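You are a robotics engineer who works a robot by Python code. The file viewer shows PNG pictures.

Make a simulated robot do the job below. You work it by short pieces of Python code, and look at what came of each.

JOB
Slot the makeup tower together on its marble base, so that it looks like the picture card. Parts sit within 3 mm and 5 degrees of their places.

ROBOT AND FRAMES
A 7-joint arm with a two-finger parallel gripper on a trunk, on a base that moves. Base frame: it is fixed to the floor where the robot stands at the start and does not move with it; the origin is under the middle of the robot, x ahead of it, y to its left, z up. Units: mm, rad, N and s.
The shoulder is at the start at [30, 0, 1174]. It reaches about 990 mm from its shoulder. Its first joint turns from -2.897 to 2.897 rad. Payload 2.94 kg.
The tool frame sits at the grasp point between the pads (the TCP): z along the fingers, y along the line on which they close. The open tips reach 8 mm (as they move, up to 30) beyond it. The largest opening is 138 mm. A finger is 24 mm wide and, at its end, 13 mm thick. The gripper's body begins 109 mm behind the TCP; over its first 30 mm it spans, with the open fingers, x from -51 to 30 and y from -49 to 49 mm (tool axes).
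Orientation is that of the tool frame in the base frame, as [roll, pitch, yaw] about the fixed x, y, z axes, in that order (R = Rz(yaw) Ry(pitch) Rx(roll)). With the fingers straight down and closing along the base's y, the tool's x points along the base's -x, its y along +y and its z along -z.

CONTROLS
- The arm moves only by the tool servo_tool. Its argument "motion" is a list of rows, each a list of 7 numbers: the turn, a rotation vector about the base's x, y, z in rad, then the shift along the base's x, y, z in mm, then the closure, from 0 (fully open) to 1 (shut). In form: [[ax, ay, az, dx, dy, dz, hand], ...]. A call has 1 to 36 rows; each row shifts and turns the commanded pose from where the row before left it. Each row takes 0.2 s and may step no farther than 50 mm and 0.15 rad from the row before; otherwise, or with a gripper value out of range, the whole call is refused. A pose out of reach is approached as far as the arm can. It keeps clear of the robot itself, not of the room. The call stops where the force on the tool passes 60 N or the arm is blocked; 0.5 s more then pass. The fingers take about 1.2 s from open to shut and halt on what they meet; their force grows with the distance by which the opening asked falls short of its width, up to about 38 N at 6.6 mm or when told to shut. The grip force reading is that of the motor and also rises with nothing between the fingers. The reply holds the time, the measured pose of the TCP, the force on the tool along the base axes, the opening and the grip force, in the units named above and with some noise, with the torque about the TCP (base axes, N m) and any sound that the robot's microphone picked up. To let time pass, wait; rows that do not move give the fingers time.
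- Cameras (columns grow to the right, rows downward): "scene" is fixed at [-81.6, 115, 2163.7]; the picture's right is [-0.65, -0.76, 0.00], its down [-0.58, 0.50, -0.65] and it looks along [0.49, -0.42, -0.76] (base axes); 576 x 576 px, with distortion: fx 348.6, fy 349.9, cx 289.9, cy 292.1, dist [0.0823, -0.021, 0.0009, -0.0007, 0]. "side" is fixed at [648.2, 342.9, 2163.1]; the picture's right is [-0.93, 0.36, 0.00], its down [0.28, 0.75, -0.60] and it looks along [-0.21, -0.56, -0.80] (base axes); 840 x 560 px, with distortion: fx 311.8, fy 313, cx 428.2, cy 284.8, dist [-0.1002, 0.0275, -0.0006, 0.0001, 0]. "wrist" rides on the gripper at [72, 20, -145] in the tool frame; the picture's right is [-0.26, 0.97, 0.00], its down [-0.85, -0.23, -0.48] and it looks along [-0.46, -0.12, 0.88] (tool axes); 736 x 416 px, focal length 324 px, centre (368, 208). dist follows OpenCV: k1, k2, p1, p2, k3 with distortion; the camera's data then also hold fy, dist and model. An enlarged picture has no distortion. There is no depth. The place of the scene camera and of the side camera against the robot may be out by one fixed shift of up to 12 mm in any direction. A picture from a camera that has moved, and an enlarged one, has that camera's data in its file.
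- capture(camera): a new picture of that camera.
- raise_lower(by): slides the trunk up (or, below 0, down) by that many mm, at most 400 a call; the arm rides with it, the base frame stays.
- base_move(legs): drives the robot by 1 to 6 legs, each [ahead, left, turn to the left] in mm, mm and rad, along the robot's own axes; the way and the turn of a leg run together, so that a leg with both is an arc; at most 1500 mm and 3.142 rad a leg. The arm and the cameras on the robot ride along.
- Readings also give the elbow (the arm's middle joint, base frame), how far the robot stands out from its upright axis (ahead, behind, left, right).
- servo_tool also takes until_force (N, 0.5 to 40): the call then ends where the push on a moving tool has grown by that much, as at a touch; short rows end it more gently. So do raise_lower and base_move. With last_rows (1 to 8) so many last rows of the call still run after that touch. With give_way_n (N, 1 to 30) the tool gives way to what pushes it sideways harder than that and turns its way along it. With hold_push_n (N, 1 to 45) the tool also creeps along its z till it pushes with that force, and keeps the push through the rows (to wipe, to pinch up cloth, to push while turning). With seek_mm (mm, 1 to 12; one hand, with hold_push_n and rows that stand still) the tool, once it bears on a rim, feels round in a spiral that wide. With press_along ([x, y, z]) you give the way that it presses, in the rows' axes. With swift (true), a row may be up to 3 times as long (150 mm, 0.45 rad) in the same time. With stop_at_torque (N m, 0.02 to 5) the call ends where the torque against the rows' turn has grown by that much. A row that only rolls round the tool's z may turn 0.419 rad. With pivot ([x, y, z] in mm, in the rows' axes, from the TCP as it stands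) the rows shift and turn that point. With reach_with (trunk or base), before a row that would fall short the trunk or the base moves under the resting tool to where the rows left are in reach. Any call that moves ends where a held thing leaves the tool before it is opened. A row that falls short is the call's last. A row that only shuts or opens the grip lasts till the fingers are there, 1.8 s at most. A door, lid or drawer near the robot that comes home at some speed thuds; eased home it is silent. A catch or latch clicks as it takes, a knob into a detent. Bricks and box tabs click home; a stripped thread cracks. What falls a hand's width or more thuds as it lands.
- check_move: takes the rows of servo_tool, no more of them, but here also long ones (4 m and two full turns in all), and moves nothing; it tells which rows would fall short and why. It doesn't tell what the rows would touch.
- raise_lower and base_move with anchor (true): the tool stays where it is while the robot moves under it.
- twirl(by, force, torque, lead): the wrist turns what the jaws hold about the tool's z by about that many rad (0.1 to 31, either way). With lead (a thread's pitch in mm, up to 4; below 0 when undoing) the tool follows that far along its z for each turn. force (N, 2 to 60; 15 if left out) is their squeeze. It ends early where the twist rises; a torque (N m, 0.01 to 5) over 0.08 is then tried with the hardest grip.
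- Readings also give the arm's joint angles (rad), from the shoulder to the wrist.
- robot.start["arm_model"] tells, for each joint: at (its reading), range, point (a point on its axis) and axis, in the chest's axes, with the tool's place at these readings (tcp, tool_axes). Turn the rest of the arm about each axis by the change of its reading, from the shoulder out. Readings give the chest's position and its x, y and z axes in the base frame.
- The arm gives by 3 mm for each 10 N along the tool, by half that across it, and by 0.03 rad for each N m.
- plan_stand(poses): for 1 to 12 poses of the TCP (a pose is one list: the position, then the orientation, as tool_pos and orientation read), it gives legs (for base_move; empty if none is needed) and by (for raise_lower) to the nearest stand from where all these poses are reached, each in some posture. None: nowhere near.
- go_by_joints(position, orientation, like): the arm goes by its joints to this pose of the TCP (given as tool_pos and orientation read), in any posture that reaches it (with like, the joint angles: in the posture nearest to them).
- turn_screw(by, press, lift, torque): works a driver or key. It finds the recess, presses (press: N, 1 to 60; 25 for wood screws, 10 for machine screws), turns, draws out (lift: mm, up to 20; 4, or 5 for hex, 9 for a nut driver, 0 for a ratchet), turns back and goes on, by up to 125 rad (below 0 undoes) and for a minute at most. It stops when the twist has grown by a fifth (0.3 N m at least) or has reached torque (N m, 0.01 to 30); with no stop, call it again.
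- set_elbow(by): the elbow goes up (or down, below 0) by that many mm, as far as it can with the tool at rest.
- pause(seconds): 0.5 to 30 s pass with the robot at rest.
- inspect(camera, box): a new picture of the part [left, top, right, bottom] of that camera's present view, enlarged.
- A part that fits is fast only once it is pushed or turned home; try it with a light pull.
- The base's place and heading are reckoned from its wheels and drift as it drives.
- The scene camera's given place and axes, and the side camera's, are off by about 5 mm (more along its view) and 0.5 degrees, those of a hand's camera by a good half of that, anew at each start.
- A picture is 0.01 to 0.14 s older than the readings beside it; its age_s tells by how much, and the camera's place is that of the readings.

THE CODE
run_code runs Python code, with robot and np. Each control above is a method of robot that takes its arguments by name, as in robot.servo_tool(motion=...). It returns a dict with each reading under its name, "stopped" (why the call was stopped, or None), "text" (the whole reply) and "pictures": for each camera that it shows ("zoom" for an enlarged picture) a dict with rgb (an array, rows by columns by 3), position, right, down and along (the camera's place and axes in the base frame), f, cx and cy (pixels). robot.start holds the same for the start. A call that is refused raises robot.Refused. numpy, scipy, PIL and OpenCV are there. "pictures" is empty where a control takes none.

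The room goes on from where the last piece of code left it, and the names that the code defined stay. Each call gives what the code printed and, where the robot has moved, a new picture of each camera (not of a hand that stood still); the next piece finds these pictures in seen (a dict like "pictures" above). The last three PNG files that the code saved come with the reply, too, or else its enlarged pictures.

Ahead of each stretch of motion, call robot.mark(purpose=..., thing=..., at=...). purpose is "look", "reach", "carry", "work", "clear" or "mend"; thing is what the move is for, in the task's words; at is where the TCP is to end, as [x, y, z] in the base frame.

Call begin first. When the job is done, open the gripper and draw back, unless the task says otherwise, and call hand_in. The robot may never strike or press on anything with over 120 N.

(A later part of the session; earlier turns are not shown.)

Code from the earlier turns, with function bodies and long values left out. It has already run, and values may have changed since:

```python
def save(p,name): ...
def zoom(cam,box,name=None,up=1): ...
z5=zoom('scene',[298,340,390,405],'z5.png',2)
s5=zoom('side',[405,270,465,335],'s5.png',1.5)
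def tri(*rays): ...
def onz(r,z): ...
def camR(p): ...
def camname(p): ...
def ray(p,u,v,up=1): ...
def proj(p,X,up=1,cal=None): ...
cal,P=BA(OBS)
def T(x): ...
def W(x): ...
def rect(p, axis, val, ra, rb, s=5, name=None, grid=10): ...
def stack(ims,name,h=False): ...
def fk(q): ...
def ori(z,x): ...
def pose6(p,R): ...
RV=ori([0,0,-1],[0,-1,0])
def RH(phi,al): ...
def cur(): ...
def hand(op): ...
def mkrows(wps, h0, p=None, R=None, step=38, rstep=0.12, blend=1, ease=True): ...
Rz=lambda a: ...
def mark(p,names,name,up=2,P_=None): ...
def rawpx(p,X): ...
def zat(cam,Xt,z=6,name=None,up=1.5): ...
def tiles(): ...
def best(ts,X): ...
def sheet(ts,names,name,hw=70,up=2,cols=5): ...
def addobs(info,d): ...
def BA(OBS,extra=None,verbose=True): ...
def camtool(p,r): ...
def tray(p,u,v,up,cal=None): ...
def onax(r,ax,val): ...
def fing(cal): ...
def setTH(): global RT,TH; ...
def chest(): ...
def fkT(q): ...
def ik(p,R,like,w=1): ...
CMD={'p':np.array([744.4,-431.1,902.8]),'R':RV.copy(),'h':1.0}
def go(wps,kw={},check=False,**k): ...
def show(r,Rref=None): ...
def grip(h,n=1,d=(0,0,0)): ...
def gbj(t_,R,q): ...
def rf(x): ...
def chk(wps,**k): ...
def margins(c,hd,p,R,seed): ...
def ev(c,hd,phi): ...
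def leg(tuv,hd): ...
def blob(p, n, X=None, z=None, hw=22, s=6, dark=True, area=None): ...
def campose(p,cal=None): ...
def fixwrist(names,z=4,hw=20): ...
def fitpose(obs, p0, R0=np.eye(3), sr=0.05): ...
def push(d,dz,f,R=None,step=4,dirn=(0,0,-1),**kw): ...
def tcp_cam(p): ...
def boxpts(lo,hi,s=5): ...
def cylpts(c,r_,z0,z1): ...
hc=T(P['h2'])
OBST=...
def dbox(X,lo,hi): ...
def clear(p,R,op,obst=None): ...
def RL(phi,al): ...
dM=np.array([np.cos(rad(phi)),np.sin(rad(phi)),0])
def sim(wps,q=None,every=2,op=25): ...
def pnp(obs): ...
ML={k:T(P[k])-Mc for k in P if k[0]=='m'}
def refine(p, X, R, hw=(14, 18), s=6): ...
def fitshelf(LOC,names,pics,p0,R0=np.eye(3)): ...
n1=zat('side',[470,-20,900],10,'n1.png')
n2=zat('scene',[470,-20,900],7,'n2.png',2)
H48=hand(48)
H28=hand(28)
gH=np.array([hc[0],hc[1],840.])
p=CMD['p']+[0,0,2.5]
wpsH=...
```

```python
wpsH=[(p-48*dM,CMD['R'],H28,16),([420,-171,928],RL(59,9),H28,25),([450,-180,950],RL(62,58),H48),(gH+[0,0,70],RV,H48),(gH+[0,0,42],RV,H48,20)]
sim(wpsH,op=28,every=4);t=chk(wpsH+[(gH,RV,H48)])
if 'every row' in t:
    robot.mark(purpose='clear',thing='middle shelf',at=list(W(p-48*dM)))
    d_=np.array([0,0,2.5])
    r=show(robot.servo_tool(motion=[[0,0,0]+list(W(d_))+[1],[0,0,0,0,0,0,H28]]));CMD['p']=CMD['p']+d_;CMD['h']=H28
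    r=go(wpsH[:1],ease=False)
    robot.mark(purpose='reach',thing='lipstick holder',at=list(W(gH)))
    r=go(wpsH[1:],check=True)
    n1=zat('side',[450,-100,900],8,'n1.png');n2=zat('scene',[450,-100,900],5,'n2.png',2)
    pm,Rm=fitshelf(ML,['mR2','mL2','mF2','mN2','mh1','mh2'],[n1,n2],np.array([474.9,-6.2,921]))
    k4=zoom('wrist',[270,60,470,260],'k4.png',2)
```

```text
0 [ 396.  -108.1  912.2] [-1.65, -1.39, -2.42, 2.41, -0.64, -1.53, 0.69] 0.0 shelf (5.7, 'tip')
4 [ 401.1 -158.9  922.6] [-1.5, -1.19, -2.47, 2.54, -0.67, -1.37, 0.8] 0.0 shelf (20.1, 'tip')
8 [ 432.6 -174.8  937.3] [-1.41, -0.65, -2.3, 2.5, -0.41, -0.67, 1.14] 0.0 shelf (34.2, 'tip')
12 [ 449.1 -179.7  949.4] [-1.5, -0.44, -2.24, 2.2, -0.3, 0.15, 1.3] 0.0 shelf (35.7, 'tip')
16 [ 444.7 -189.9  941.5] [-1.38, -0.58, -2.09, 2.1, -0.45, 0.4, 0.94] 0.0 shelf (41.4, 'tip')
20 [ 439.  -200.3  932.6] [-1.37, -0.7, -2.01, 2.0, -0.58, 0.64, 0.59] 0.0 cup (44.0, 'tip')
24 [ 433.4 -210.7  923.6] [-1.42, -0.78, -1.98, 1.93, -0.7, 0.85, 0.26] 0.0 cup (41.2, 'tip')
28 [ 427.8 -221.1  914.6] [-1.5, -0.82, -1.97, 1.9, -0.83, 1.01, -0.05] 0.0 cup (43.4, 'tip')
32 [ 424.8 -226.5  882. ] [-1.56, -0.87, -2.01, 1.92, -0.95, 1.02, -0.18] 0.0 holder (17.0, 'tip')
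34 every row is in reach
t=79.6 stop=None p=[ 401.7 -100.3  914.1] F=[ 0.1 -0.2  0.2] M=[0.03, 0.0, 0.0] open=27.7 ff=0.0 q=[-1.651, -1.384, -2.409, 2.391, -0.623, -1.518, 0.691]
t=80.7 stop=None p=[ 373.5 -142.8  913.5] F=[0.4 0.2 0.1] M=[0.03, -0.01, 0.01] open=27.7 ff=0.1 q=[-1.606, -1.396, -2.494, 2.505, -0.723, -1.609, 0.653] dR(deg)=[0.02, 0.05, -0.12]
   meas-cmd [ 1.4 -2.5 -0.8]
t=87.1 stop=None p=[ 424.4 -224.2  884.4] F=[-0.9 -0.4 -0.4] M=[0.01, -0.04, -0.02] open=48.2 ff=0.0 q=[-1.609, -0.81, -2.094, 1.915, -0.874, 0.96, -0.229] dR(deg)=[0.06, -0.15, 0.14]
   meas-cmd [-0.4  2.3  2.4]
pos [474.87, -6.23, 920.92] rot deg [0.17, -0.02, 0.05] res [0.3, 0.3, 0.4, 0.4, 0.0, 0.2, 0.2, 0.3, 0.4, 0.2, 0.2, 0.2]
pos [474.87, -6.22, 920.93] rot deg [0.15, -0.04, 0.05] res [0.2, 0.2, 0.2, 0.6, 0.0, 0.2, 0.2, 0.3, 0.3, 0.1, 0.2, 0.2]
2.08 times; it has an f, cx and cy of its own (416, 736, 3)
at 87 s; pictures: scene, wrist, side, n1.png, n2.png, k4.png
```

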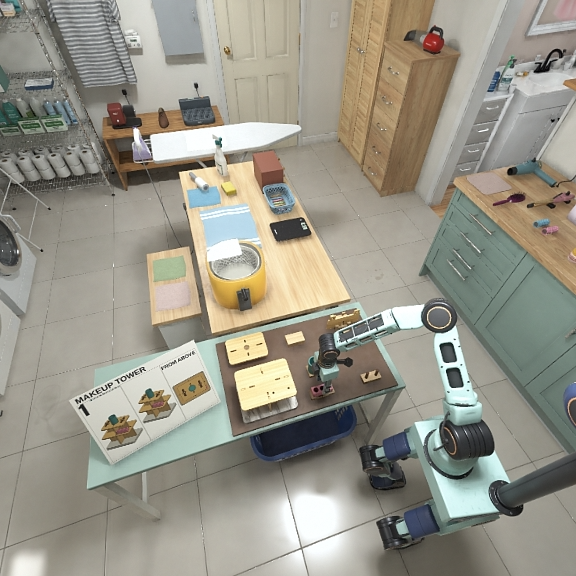

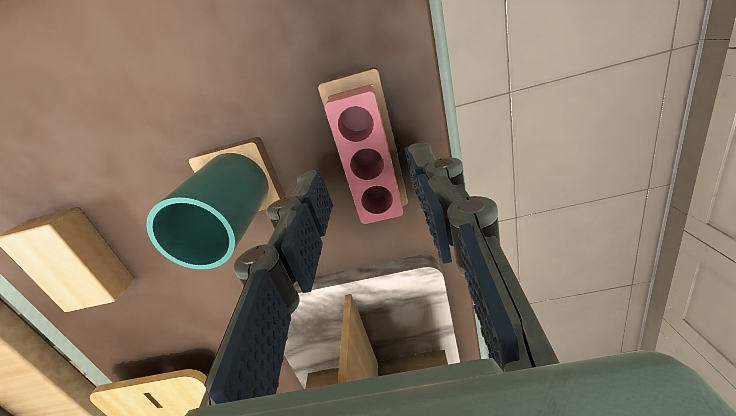

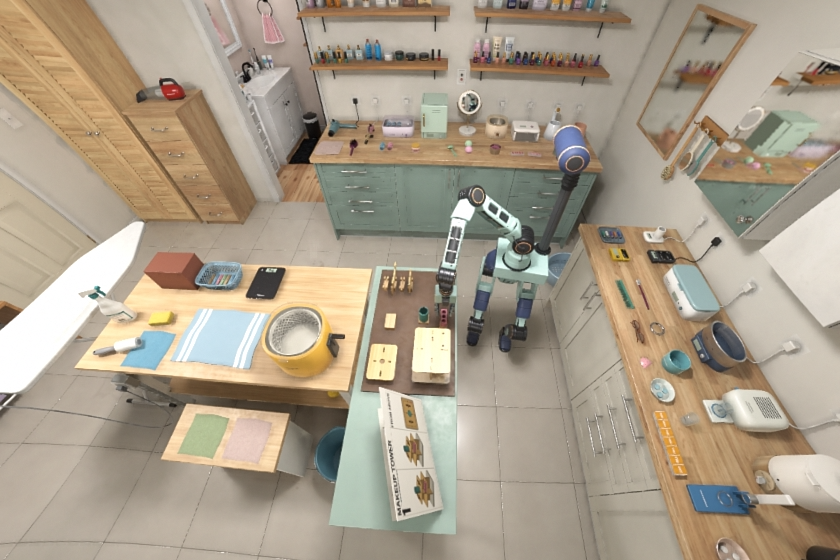

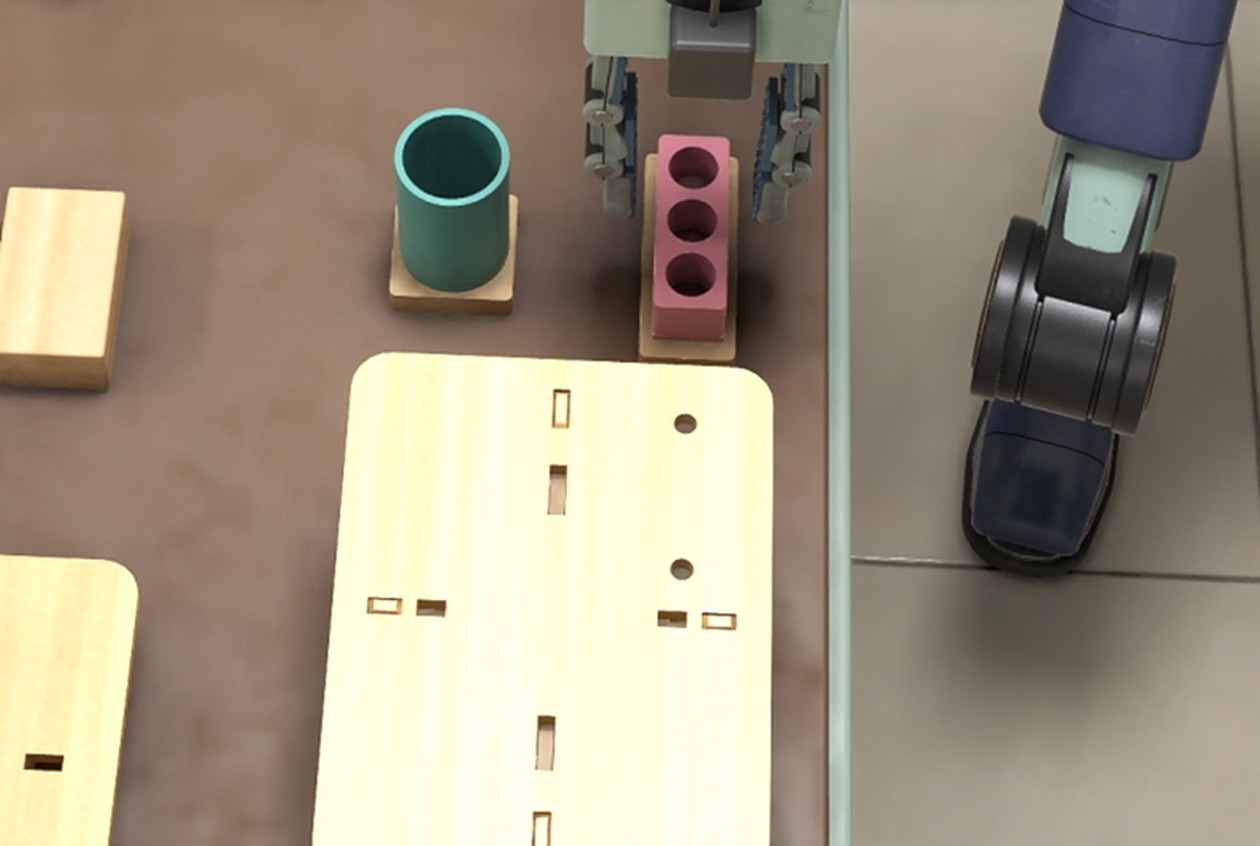

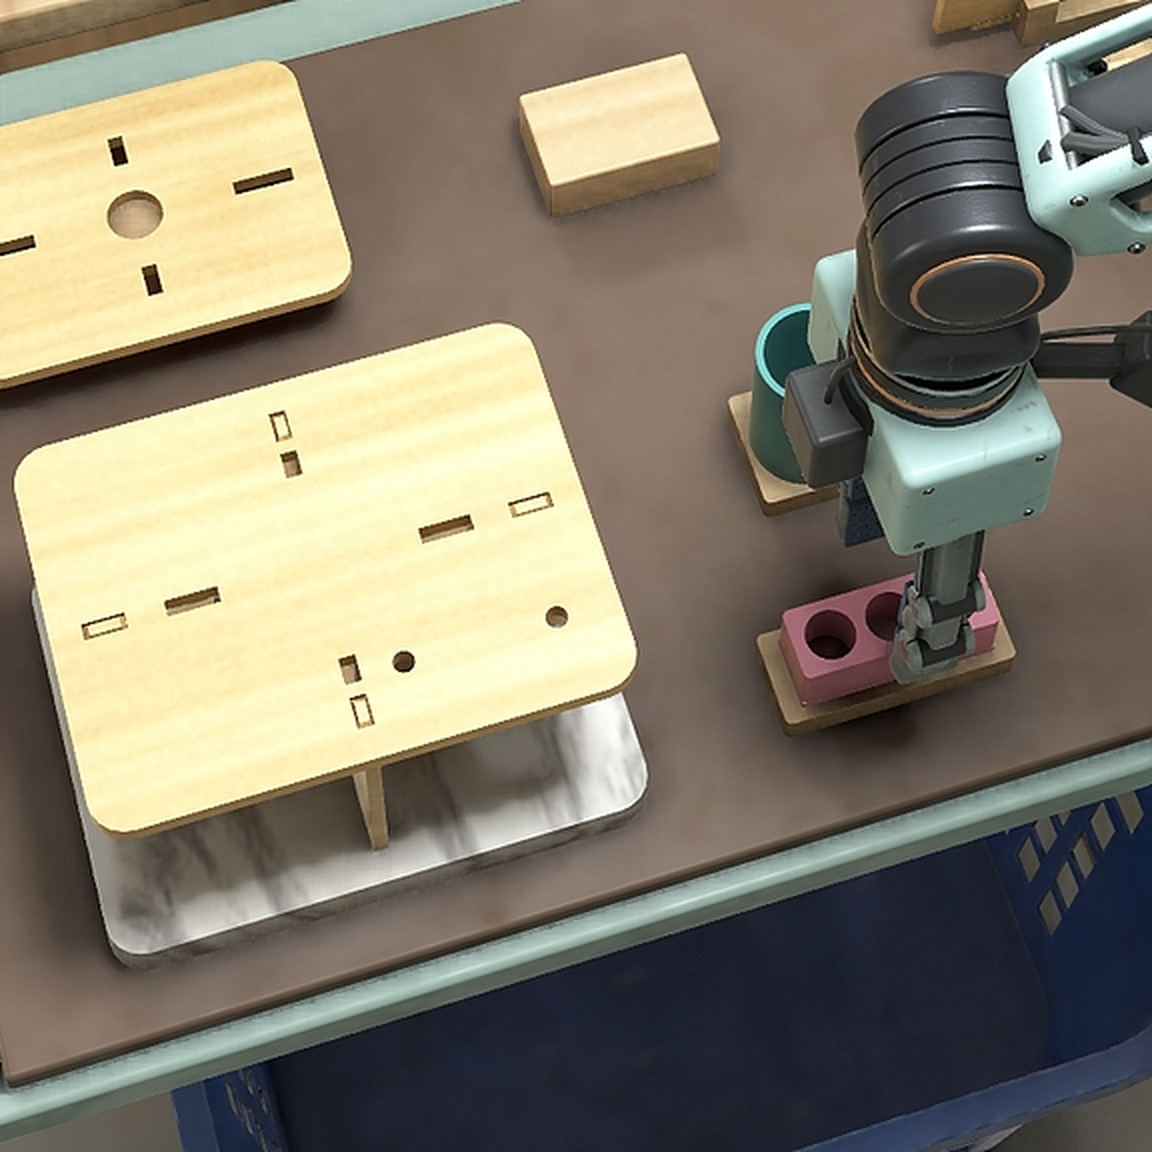

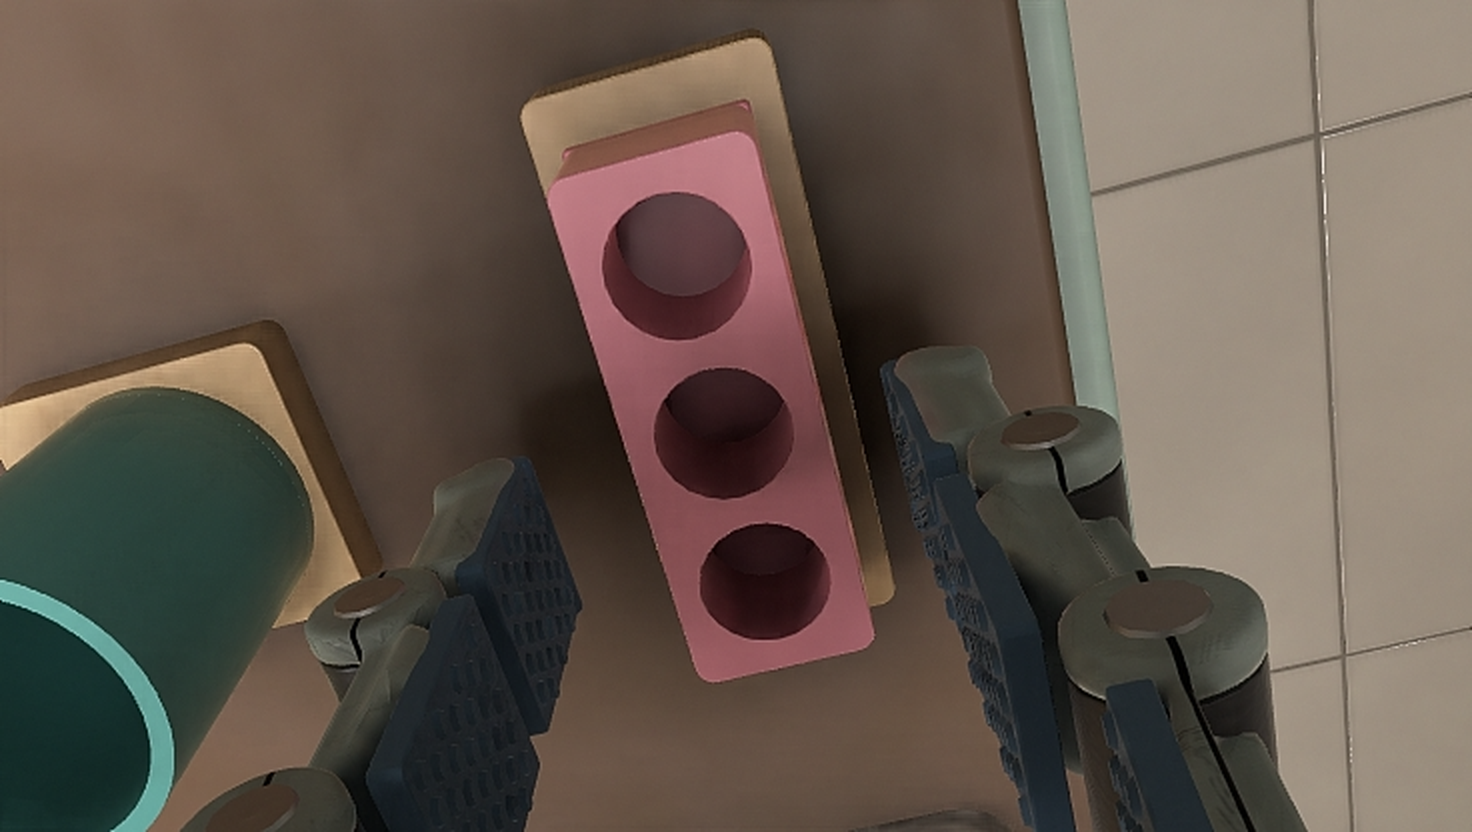

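```python
Mp,MR=pm.copy(),Rz(.05)
for k in ML:P[k]=W(Mp+MR@ML[k])
pnp([('h3',k4,677,266.5,2),('h2',k4,724,434,2),('h1',k4,765,582.5,2)]);tp,tR=tcp_cam(k4);print(tp)
gH=np.array([hc[0],hc[1],842.5])
r=go([(CMD['p']+gH-tp,RV,hand(42),15)])
r=grip(1.0,2);gH_p=cur()[0]
hT=Mp+MR@(ML['mh1']+ML['mh2'])/2;plH=gH_p+(hT-[hc[0],hc[1],810.3]);print(hT,plH)
robot.mark(purpose='carry',thing='lipstick holder',at=list(W(plH)))
k1=zoom('wrist',[270,60,470,260])
if r['opening']>25:
    r=go([(CMD['p']+[0,0,25],RV,1,8)],kw=dict(until_force=10))
k2=zoom('wrist',[270,60,470,260]);stack([mark(k1,[],None,1.5),mark(k2,[],None,1.5)],'k.png')
n2=zat('scene',[425,-226,840],10,'n2.png',1.6)
```

```text
view corr [-0.3 -0.3 -0.4] [-0.03, 0.01, 0.25] res [0.04, 0.06, 0.07]
[ 424.7 -224.6  883.6]
t=88.3 stop=None p=[ 424.9 -227.4  839.7] F=[0.  0.2 0.9] M=[-0.01, -0.03, 0.02] open=43.8 ff=0.0 q=[-1.648, -0.873, -2.168, 1.934, -0.958, 0.888, -0.176] dR(deg)=[0.06, -0.15, 0.02]
   meas-cmd [ 0.   1.  -1.2]
t=89.5 stop=None p=[ 425.1 -227.5  839.9] F=[-0.2 -0.5  0. ] M=[-0.02, 0.02, 0.0] open=29.9 ff=37.7 q=[-1.648, -0.873, -2.168, 1.934, -0.958, 0.888, -0.175] dR(deg)=[0.06, -0.15, 0.02]
   mean force : [0.35, 0.01, 0.16]
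[428.  -56.3 920.9] [428.2 -57.3 950.5]
2.08 times; it has an f, cx and cy of its own (416, 736, 3)
t=91.0 stop=None p=[ 426.3 -226.3  866.5] F=[-0.1 -0.2 -0.9] M=[0.01, 0.01, 0.0] open=29.9 ff=37.5 q=[-1.621, -0.84, -2.121, 1.923, -0.913, 0.932, -0.204] dR(deg)=[0.06, -0.26, 0.02]
   meas-cmd [1.4 2.  0.6]
2.08 times; it has an f, cx and cy of its own (416, 736, 3)
at 91 s; pictures: scene, wrist, side, k.png, n2.png
```

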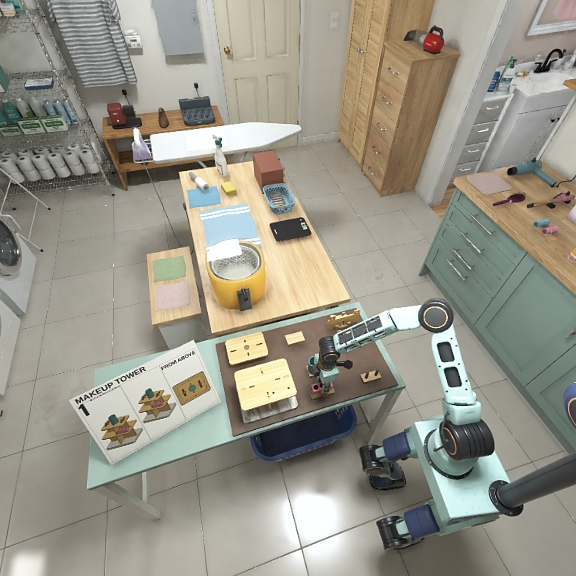

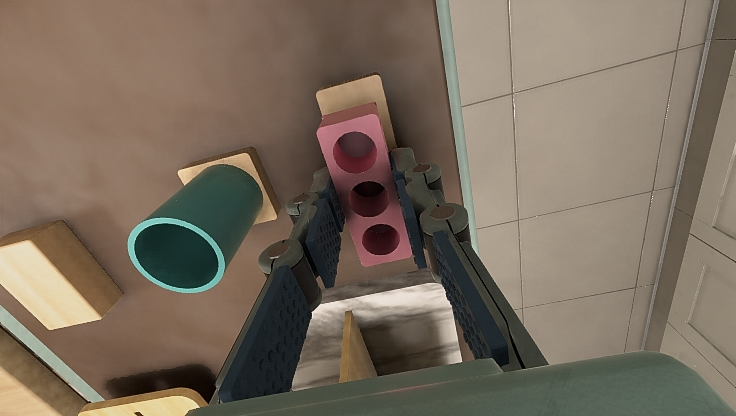

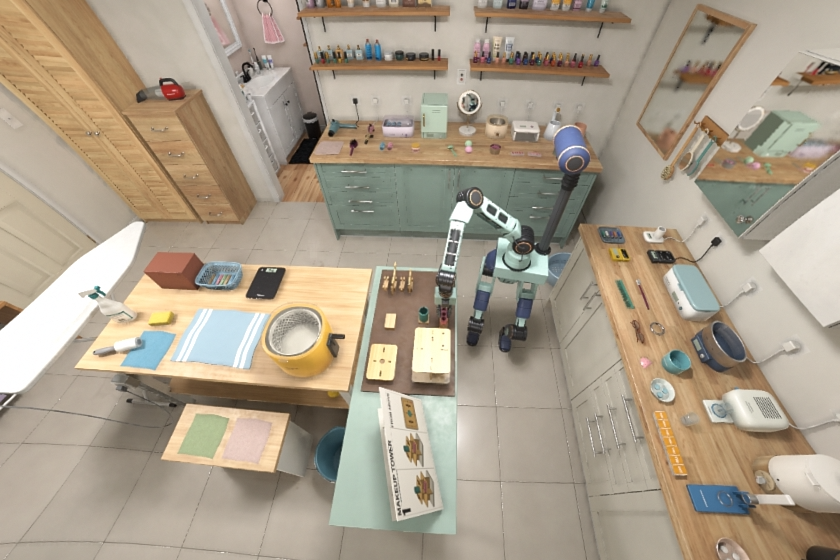

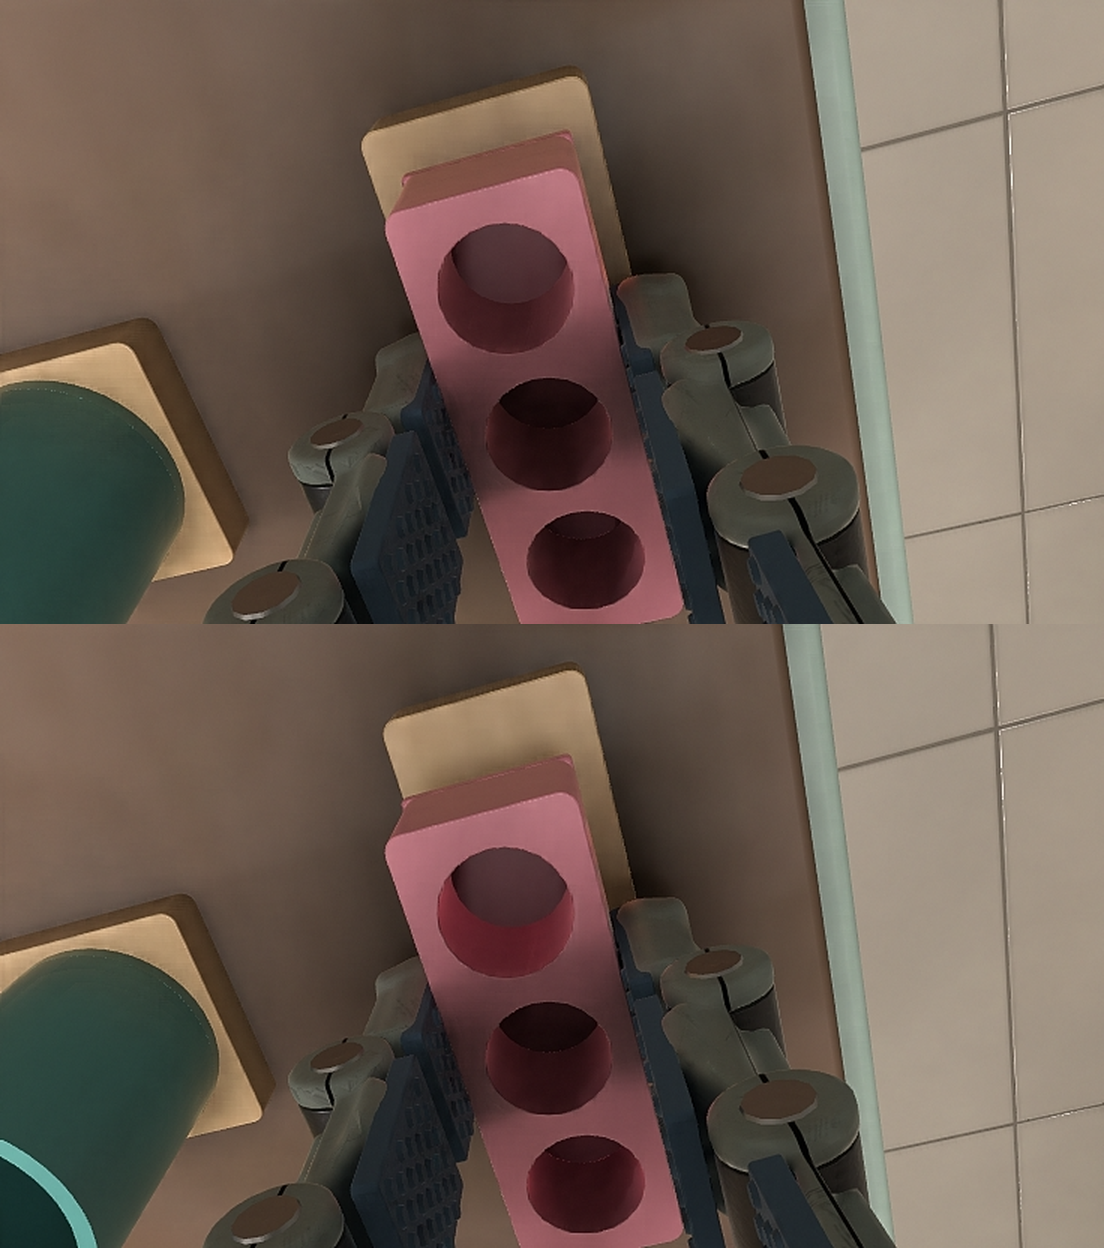

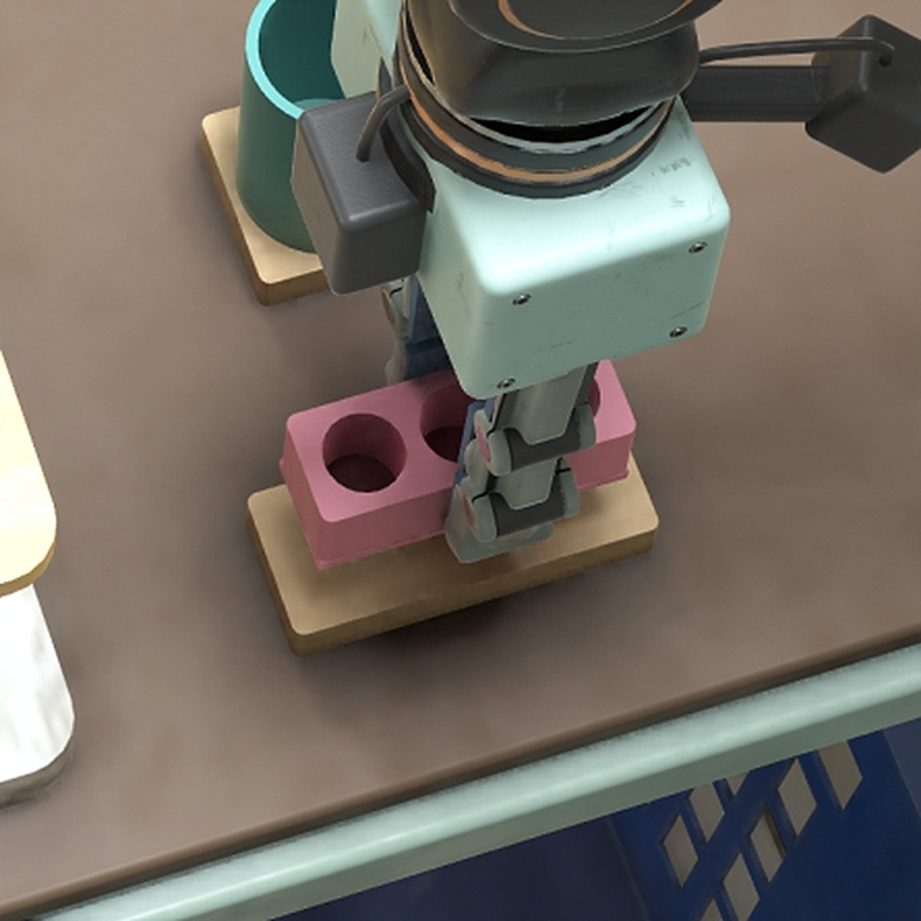

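```python
p=CMD['p']
r=go([(p+[0,15,95],RV,1),(p+[1,60,125],RV,1),(plH+[0,-10,38],RV,1),(plH+[0,0,14],RV,1,12)],check=True,step=30)
n1=zat('side',[440,-110,900],11,'n1.png');n2=zat('scene',[440,-110,900],7,'n2.png',2)
OJ=fixwrist(['mR2','mF2','mL2','mN2','tR','tL','tN','tF'])
k4=zoom('wrist',[270,80,470,280],'k4.png',2);print(tcp_cam(k4)[0])
```

```text
t=93.9 stop=None p=[428.7 -54.3 963.6] F=[0.3 0.1 0.4] M=[-0.01, -0.0, 0.03] open=29.9 ff=38.1 q=[-2.039, -0.939, -2.082, 1.346, -0.817, 1.314, -0.199] dR(deg)=[0.06, -0.26, 0.02]
   meas-cmd [ 0.5  3.  -0.9]
mR2 not found
mF2 not found
mL2 [ 1.3 -0.2] size 6.7 20.8; mN2 [3.1 5.1] size 26.3 26.5; tR [ 1.3 -1.1] size 6.8 26.8; tL [ 1.3 -1.3] size 6.8 26.8; tN [ 1.5 -1. ] size 14.8 6.8; tF [ 1.2 -1.5] size 14.8 6.8; 
view corr [-1.2 -2.8 -0.8] [0.37, -0.06, 0.39] res [0.88, 3.24, 0.13, 0.29, 0.11, 0.02]
2.08 times; it has an f, cx and cy of its own (416, 736, 3)
[427.3 -56.3 964.4]
at 94 s; pictures: scene, wrist, side, n1.png, n2.png, k4.png
```

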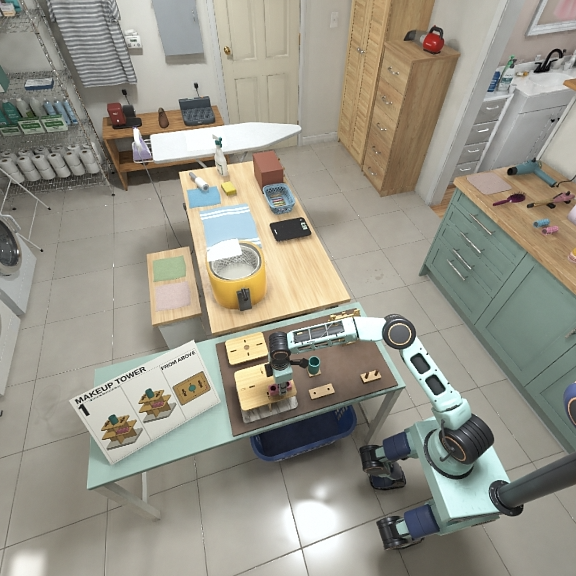

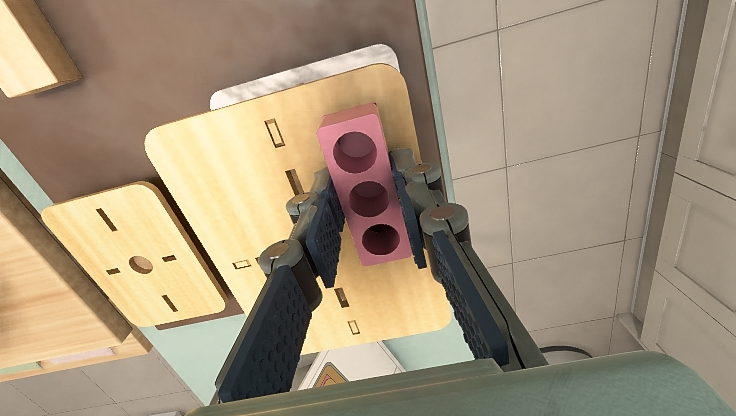

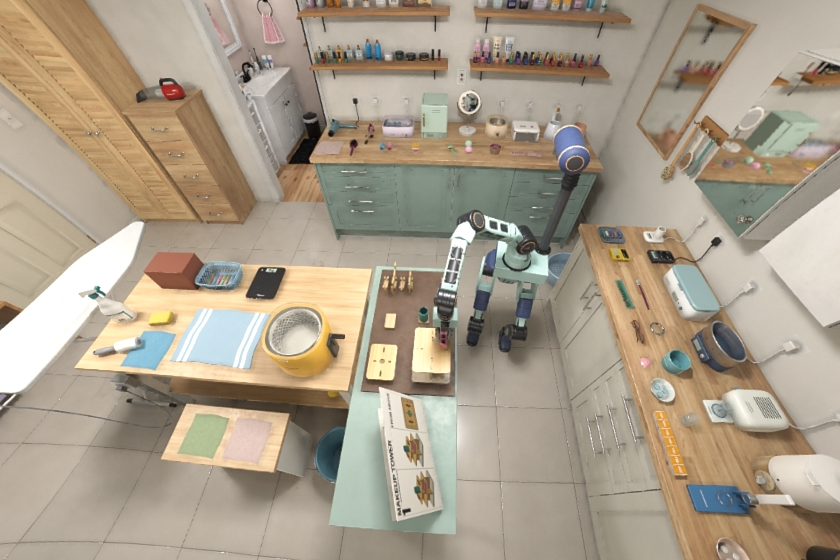

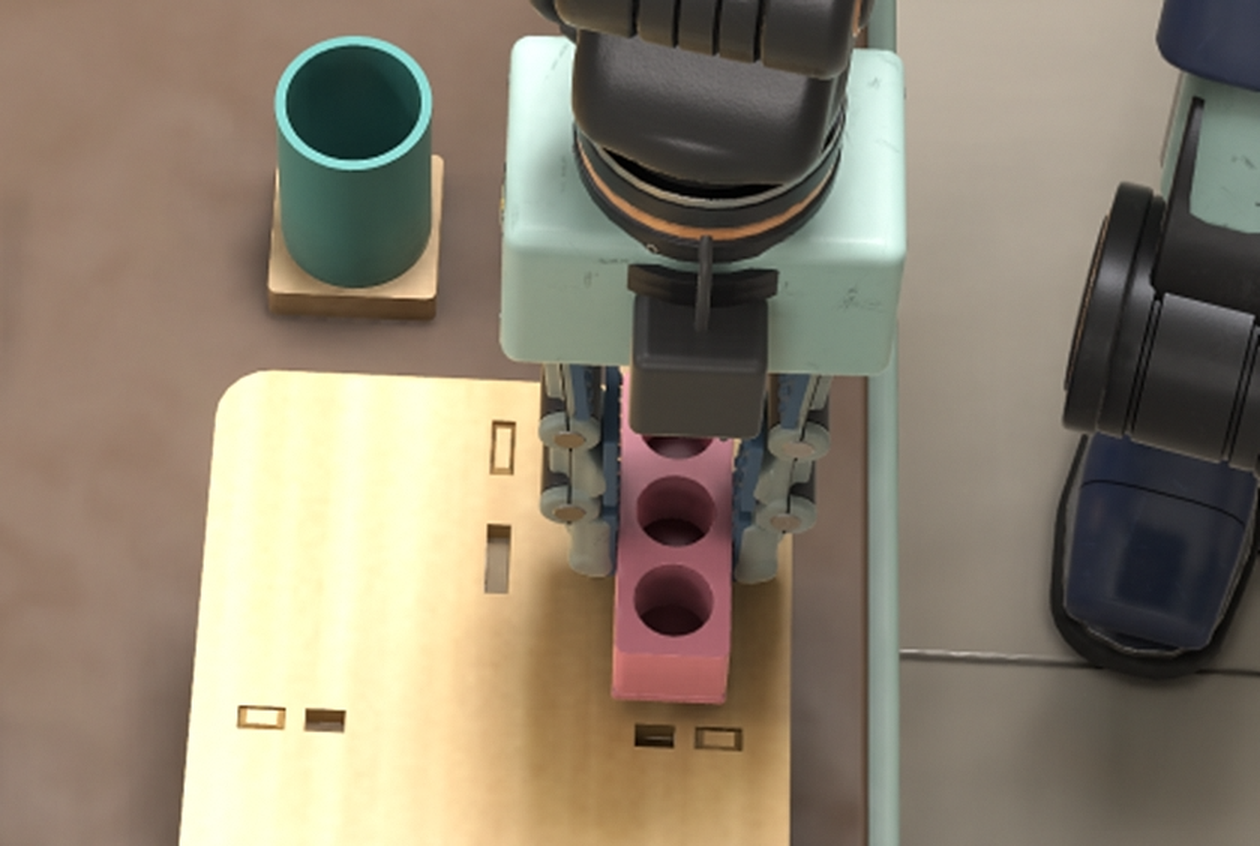

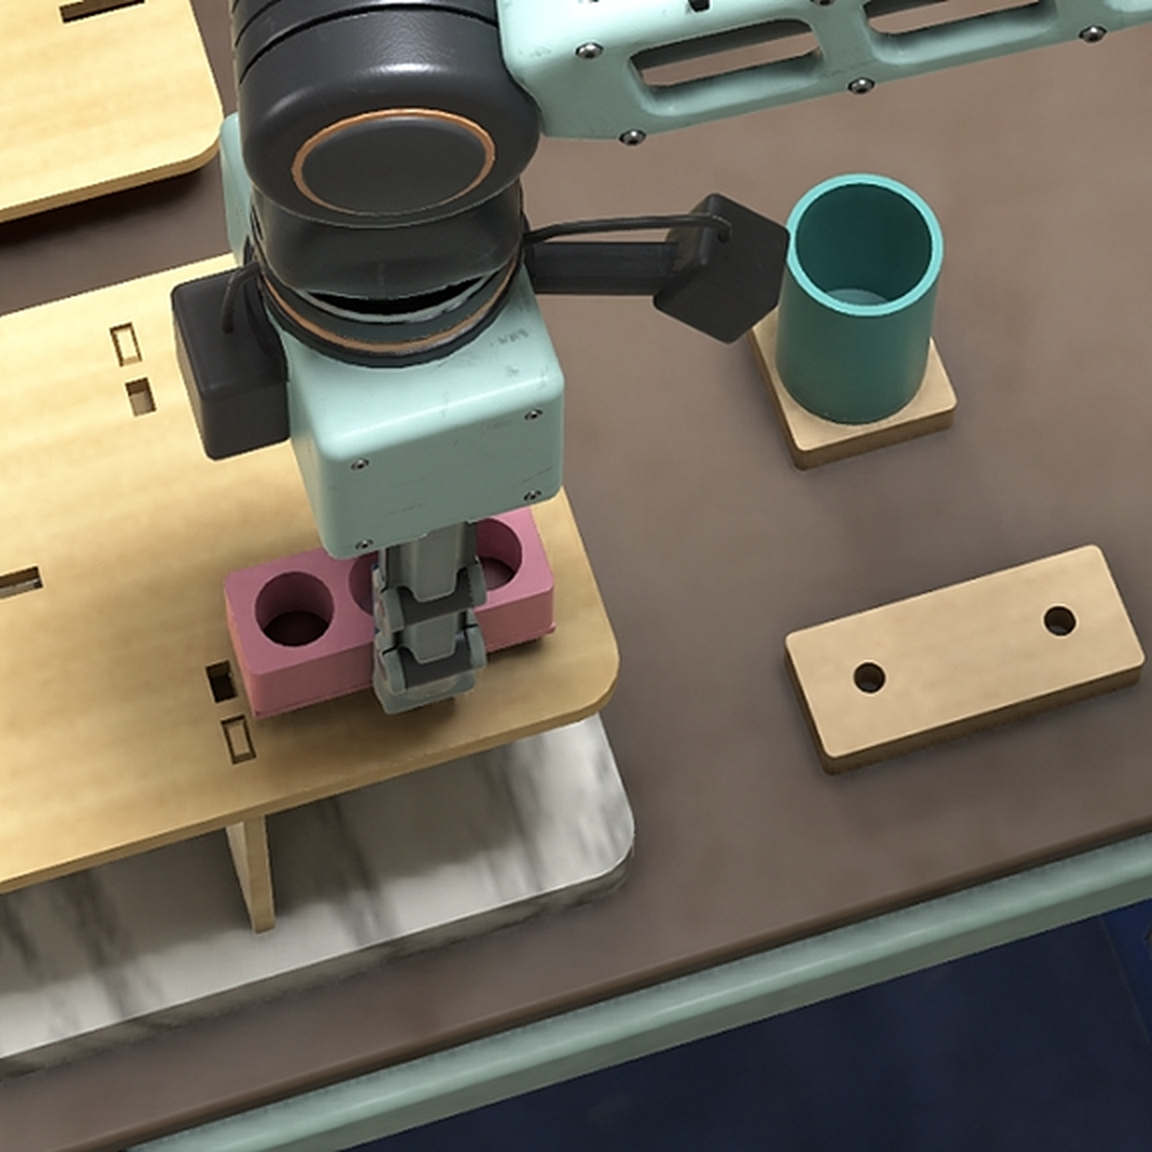

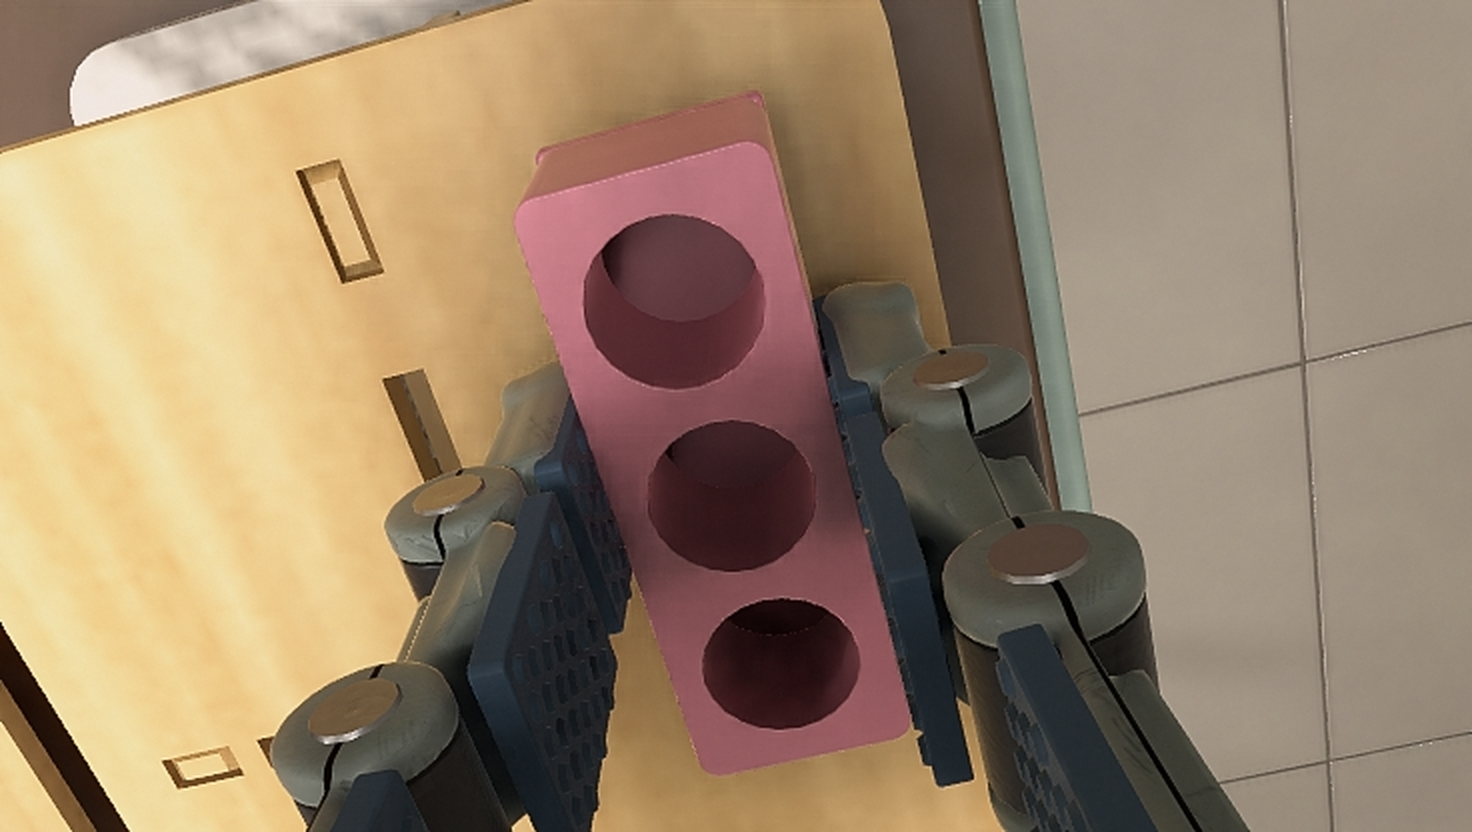

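```python
pnp([o for o in OJ if o[0]!='mN2']+[('mR',k4,340.5,222.5,2),('mF',k4,203,767,2)])
print('block holes',T(onz(ray(n2,869,677.5,2),810.2))-hc,T(onz(ray(n2,1059.5,620.5,2),810.2))-hc)
oh=[([0,26,26.5],n1,674,599,1.5),([0,0,26.5],n1,675.5,510.5,1.5),([15,42,0],n1,611,699,1.5),([-15,42,0],n1,725,704,1.5),([0,26,26.5],n2,294,609,2),([-15,42,0],n2,255,717,2),([-15,-42,0],n2,555,629,2),
([0,-26,26.5],k4,674.5,303,2),([0,0,26.5],k4,732,497,2),([0,26,26.5],k4,781.5,665,2),([-15,-42,0],k4,762,90,2),([15,-42,0],k4,537,150,2)]
ph_,Rh_=fitpose(oh,hT+[0,0,14],sr=.005);print(hT-ph_)
```

```text
view corr [-0.5 -0.8 -0.4] [0.18, 0.03, 0.23] res [0.03, 0.06, 0.06, 0.16, 0.14, 0.03, 0.09]
block holes [ -0.7  30.3 -26.5] [ -0.7 -29.6 -26.5]
pos [427.93, -52.83, 932.51] rot deg [0.15, -0.04, 0.05] res [0.7, 0.2, 1.4, 1.1, 1.0, 2.3, 1.7, 0.9, 0.2, 0.4, 1.1, 0.6]
[  0.   -3.4 -11.6]
at 94 s; pictures: none, as the robot has not moved
```

```python
def settle(d,R=None,tol=.7):
    # shift by d, and return what is still missing sideways by the readings
    want=cur()[0]+d;r=go([(CMD['p']+d,CMD['R'] if R is None else R,CMD['h'],3)],kw=dict(until_force=4),ease=False)
    e=want-cur()[0];print('   left over',e);return e
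e=settle(np.array([0,-3.4,-1.5]));e[2]=0
r=push(e*.8 if np.linalg.norm(e)>.6 else np.zeros(3),13.5,10,step=2.5)
n1=zat('side',[440,-60,900],12,'n1.png');n2=zat('scene',[440,-60,900],9,'n2.png',2)
```

```text
t=94.8 stop=None p=[430.2 -58.5 962.7] F=[-0.1 -0.3 -1.1] M=[0.01, 0.0, 0.01] open=29.9 ff=37.4 q=[-2.032, -0.923, -2.1, 1.36, -0.798, 1.3, -0.209] dR(deg)=[0.06, -0.15, 0.02]
   meas-cmd [ 2.   2.3 -0.3]
   left over [-1.6  0.7 -0.6]
t=96.4 stop=None p=[427.6 -56.9 953.5] F=[0.4 0.6 5.4] M=[0.04, -0.04, 0.02] open=29.9 ff=37.5 q=[-2.033, -0.935, -2.105, 1.377, -0.812, 1.276, -0.197] dR(deg)=[0.11, -0.26, 0.02]
  moved [-2.6  1.6 -9.2]
at 96 s; pictures: scene, wrist, side, n1.png, n2.png
```

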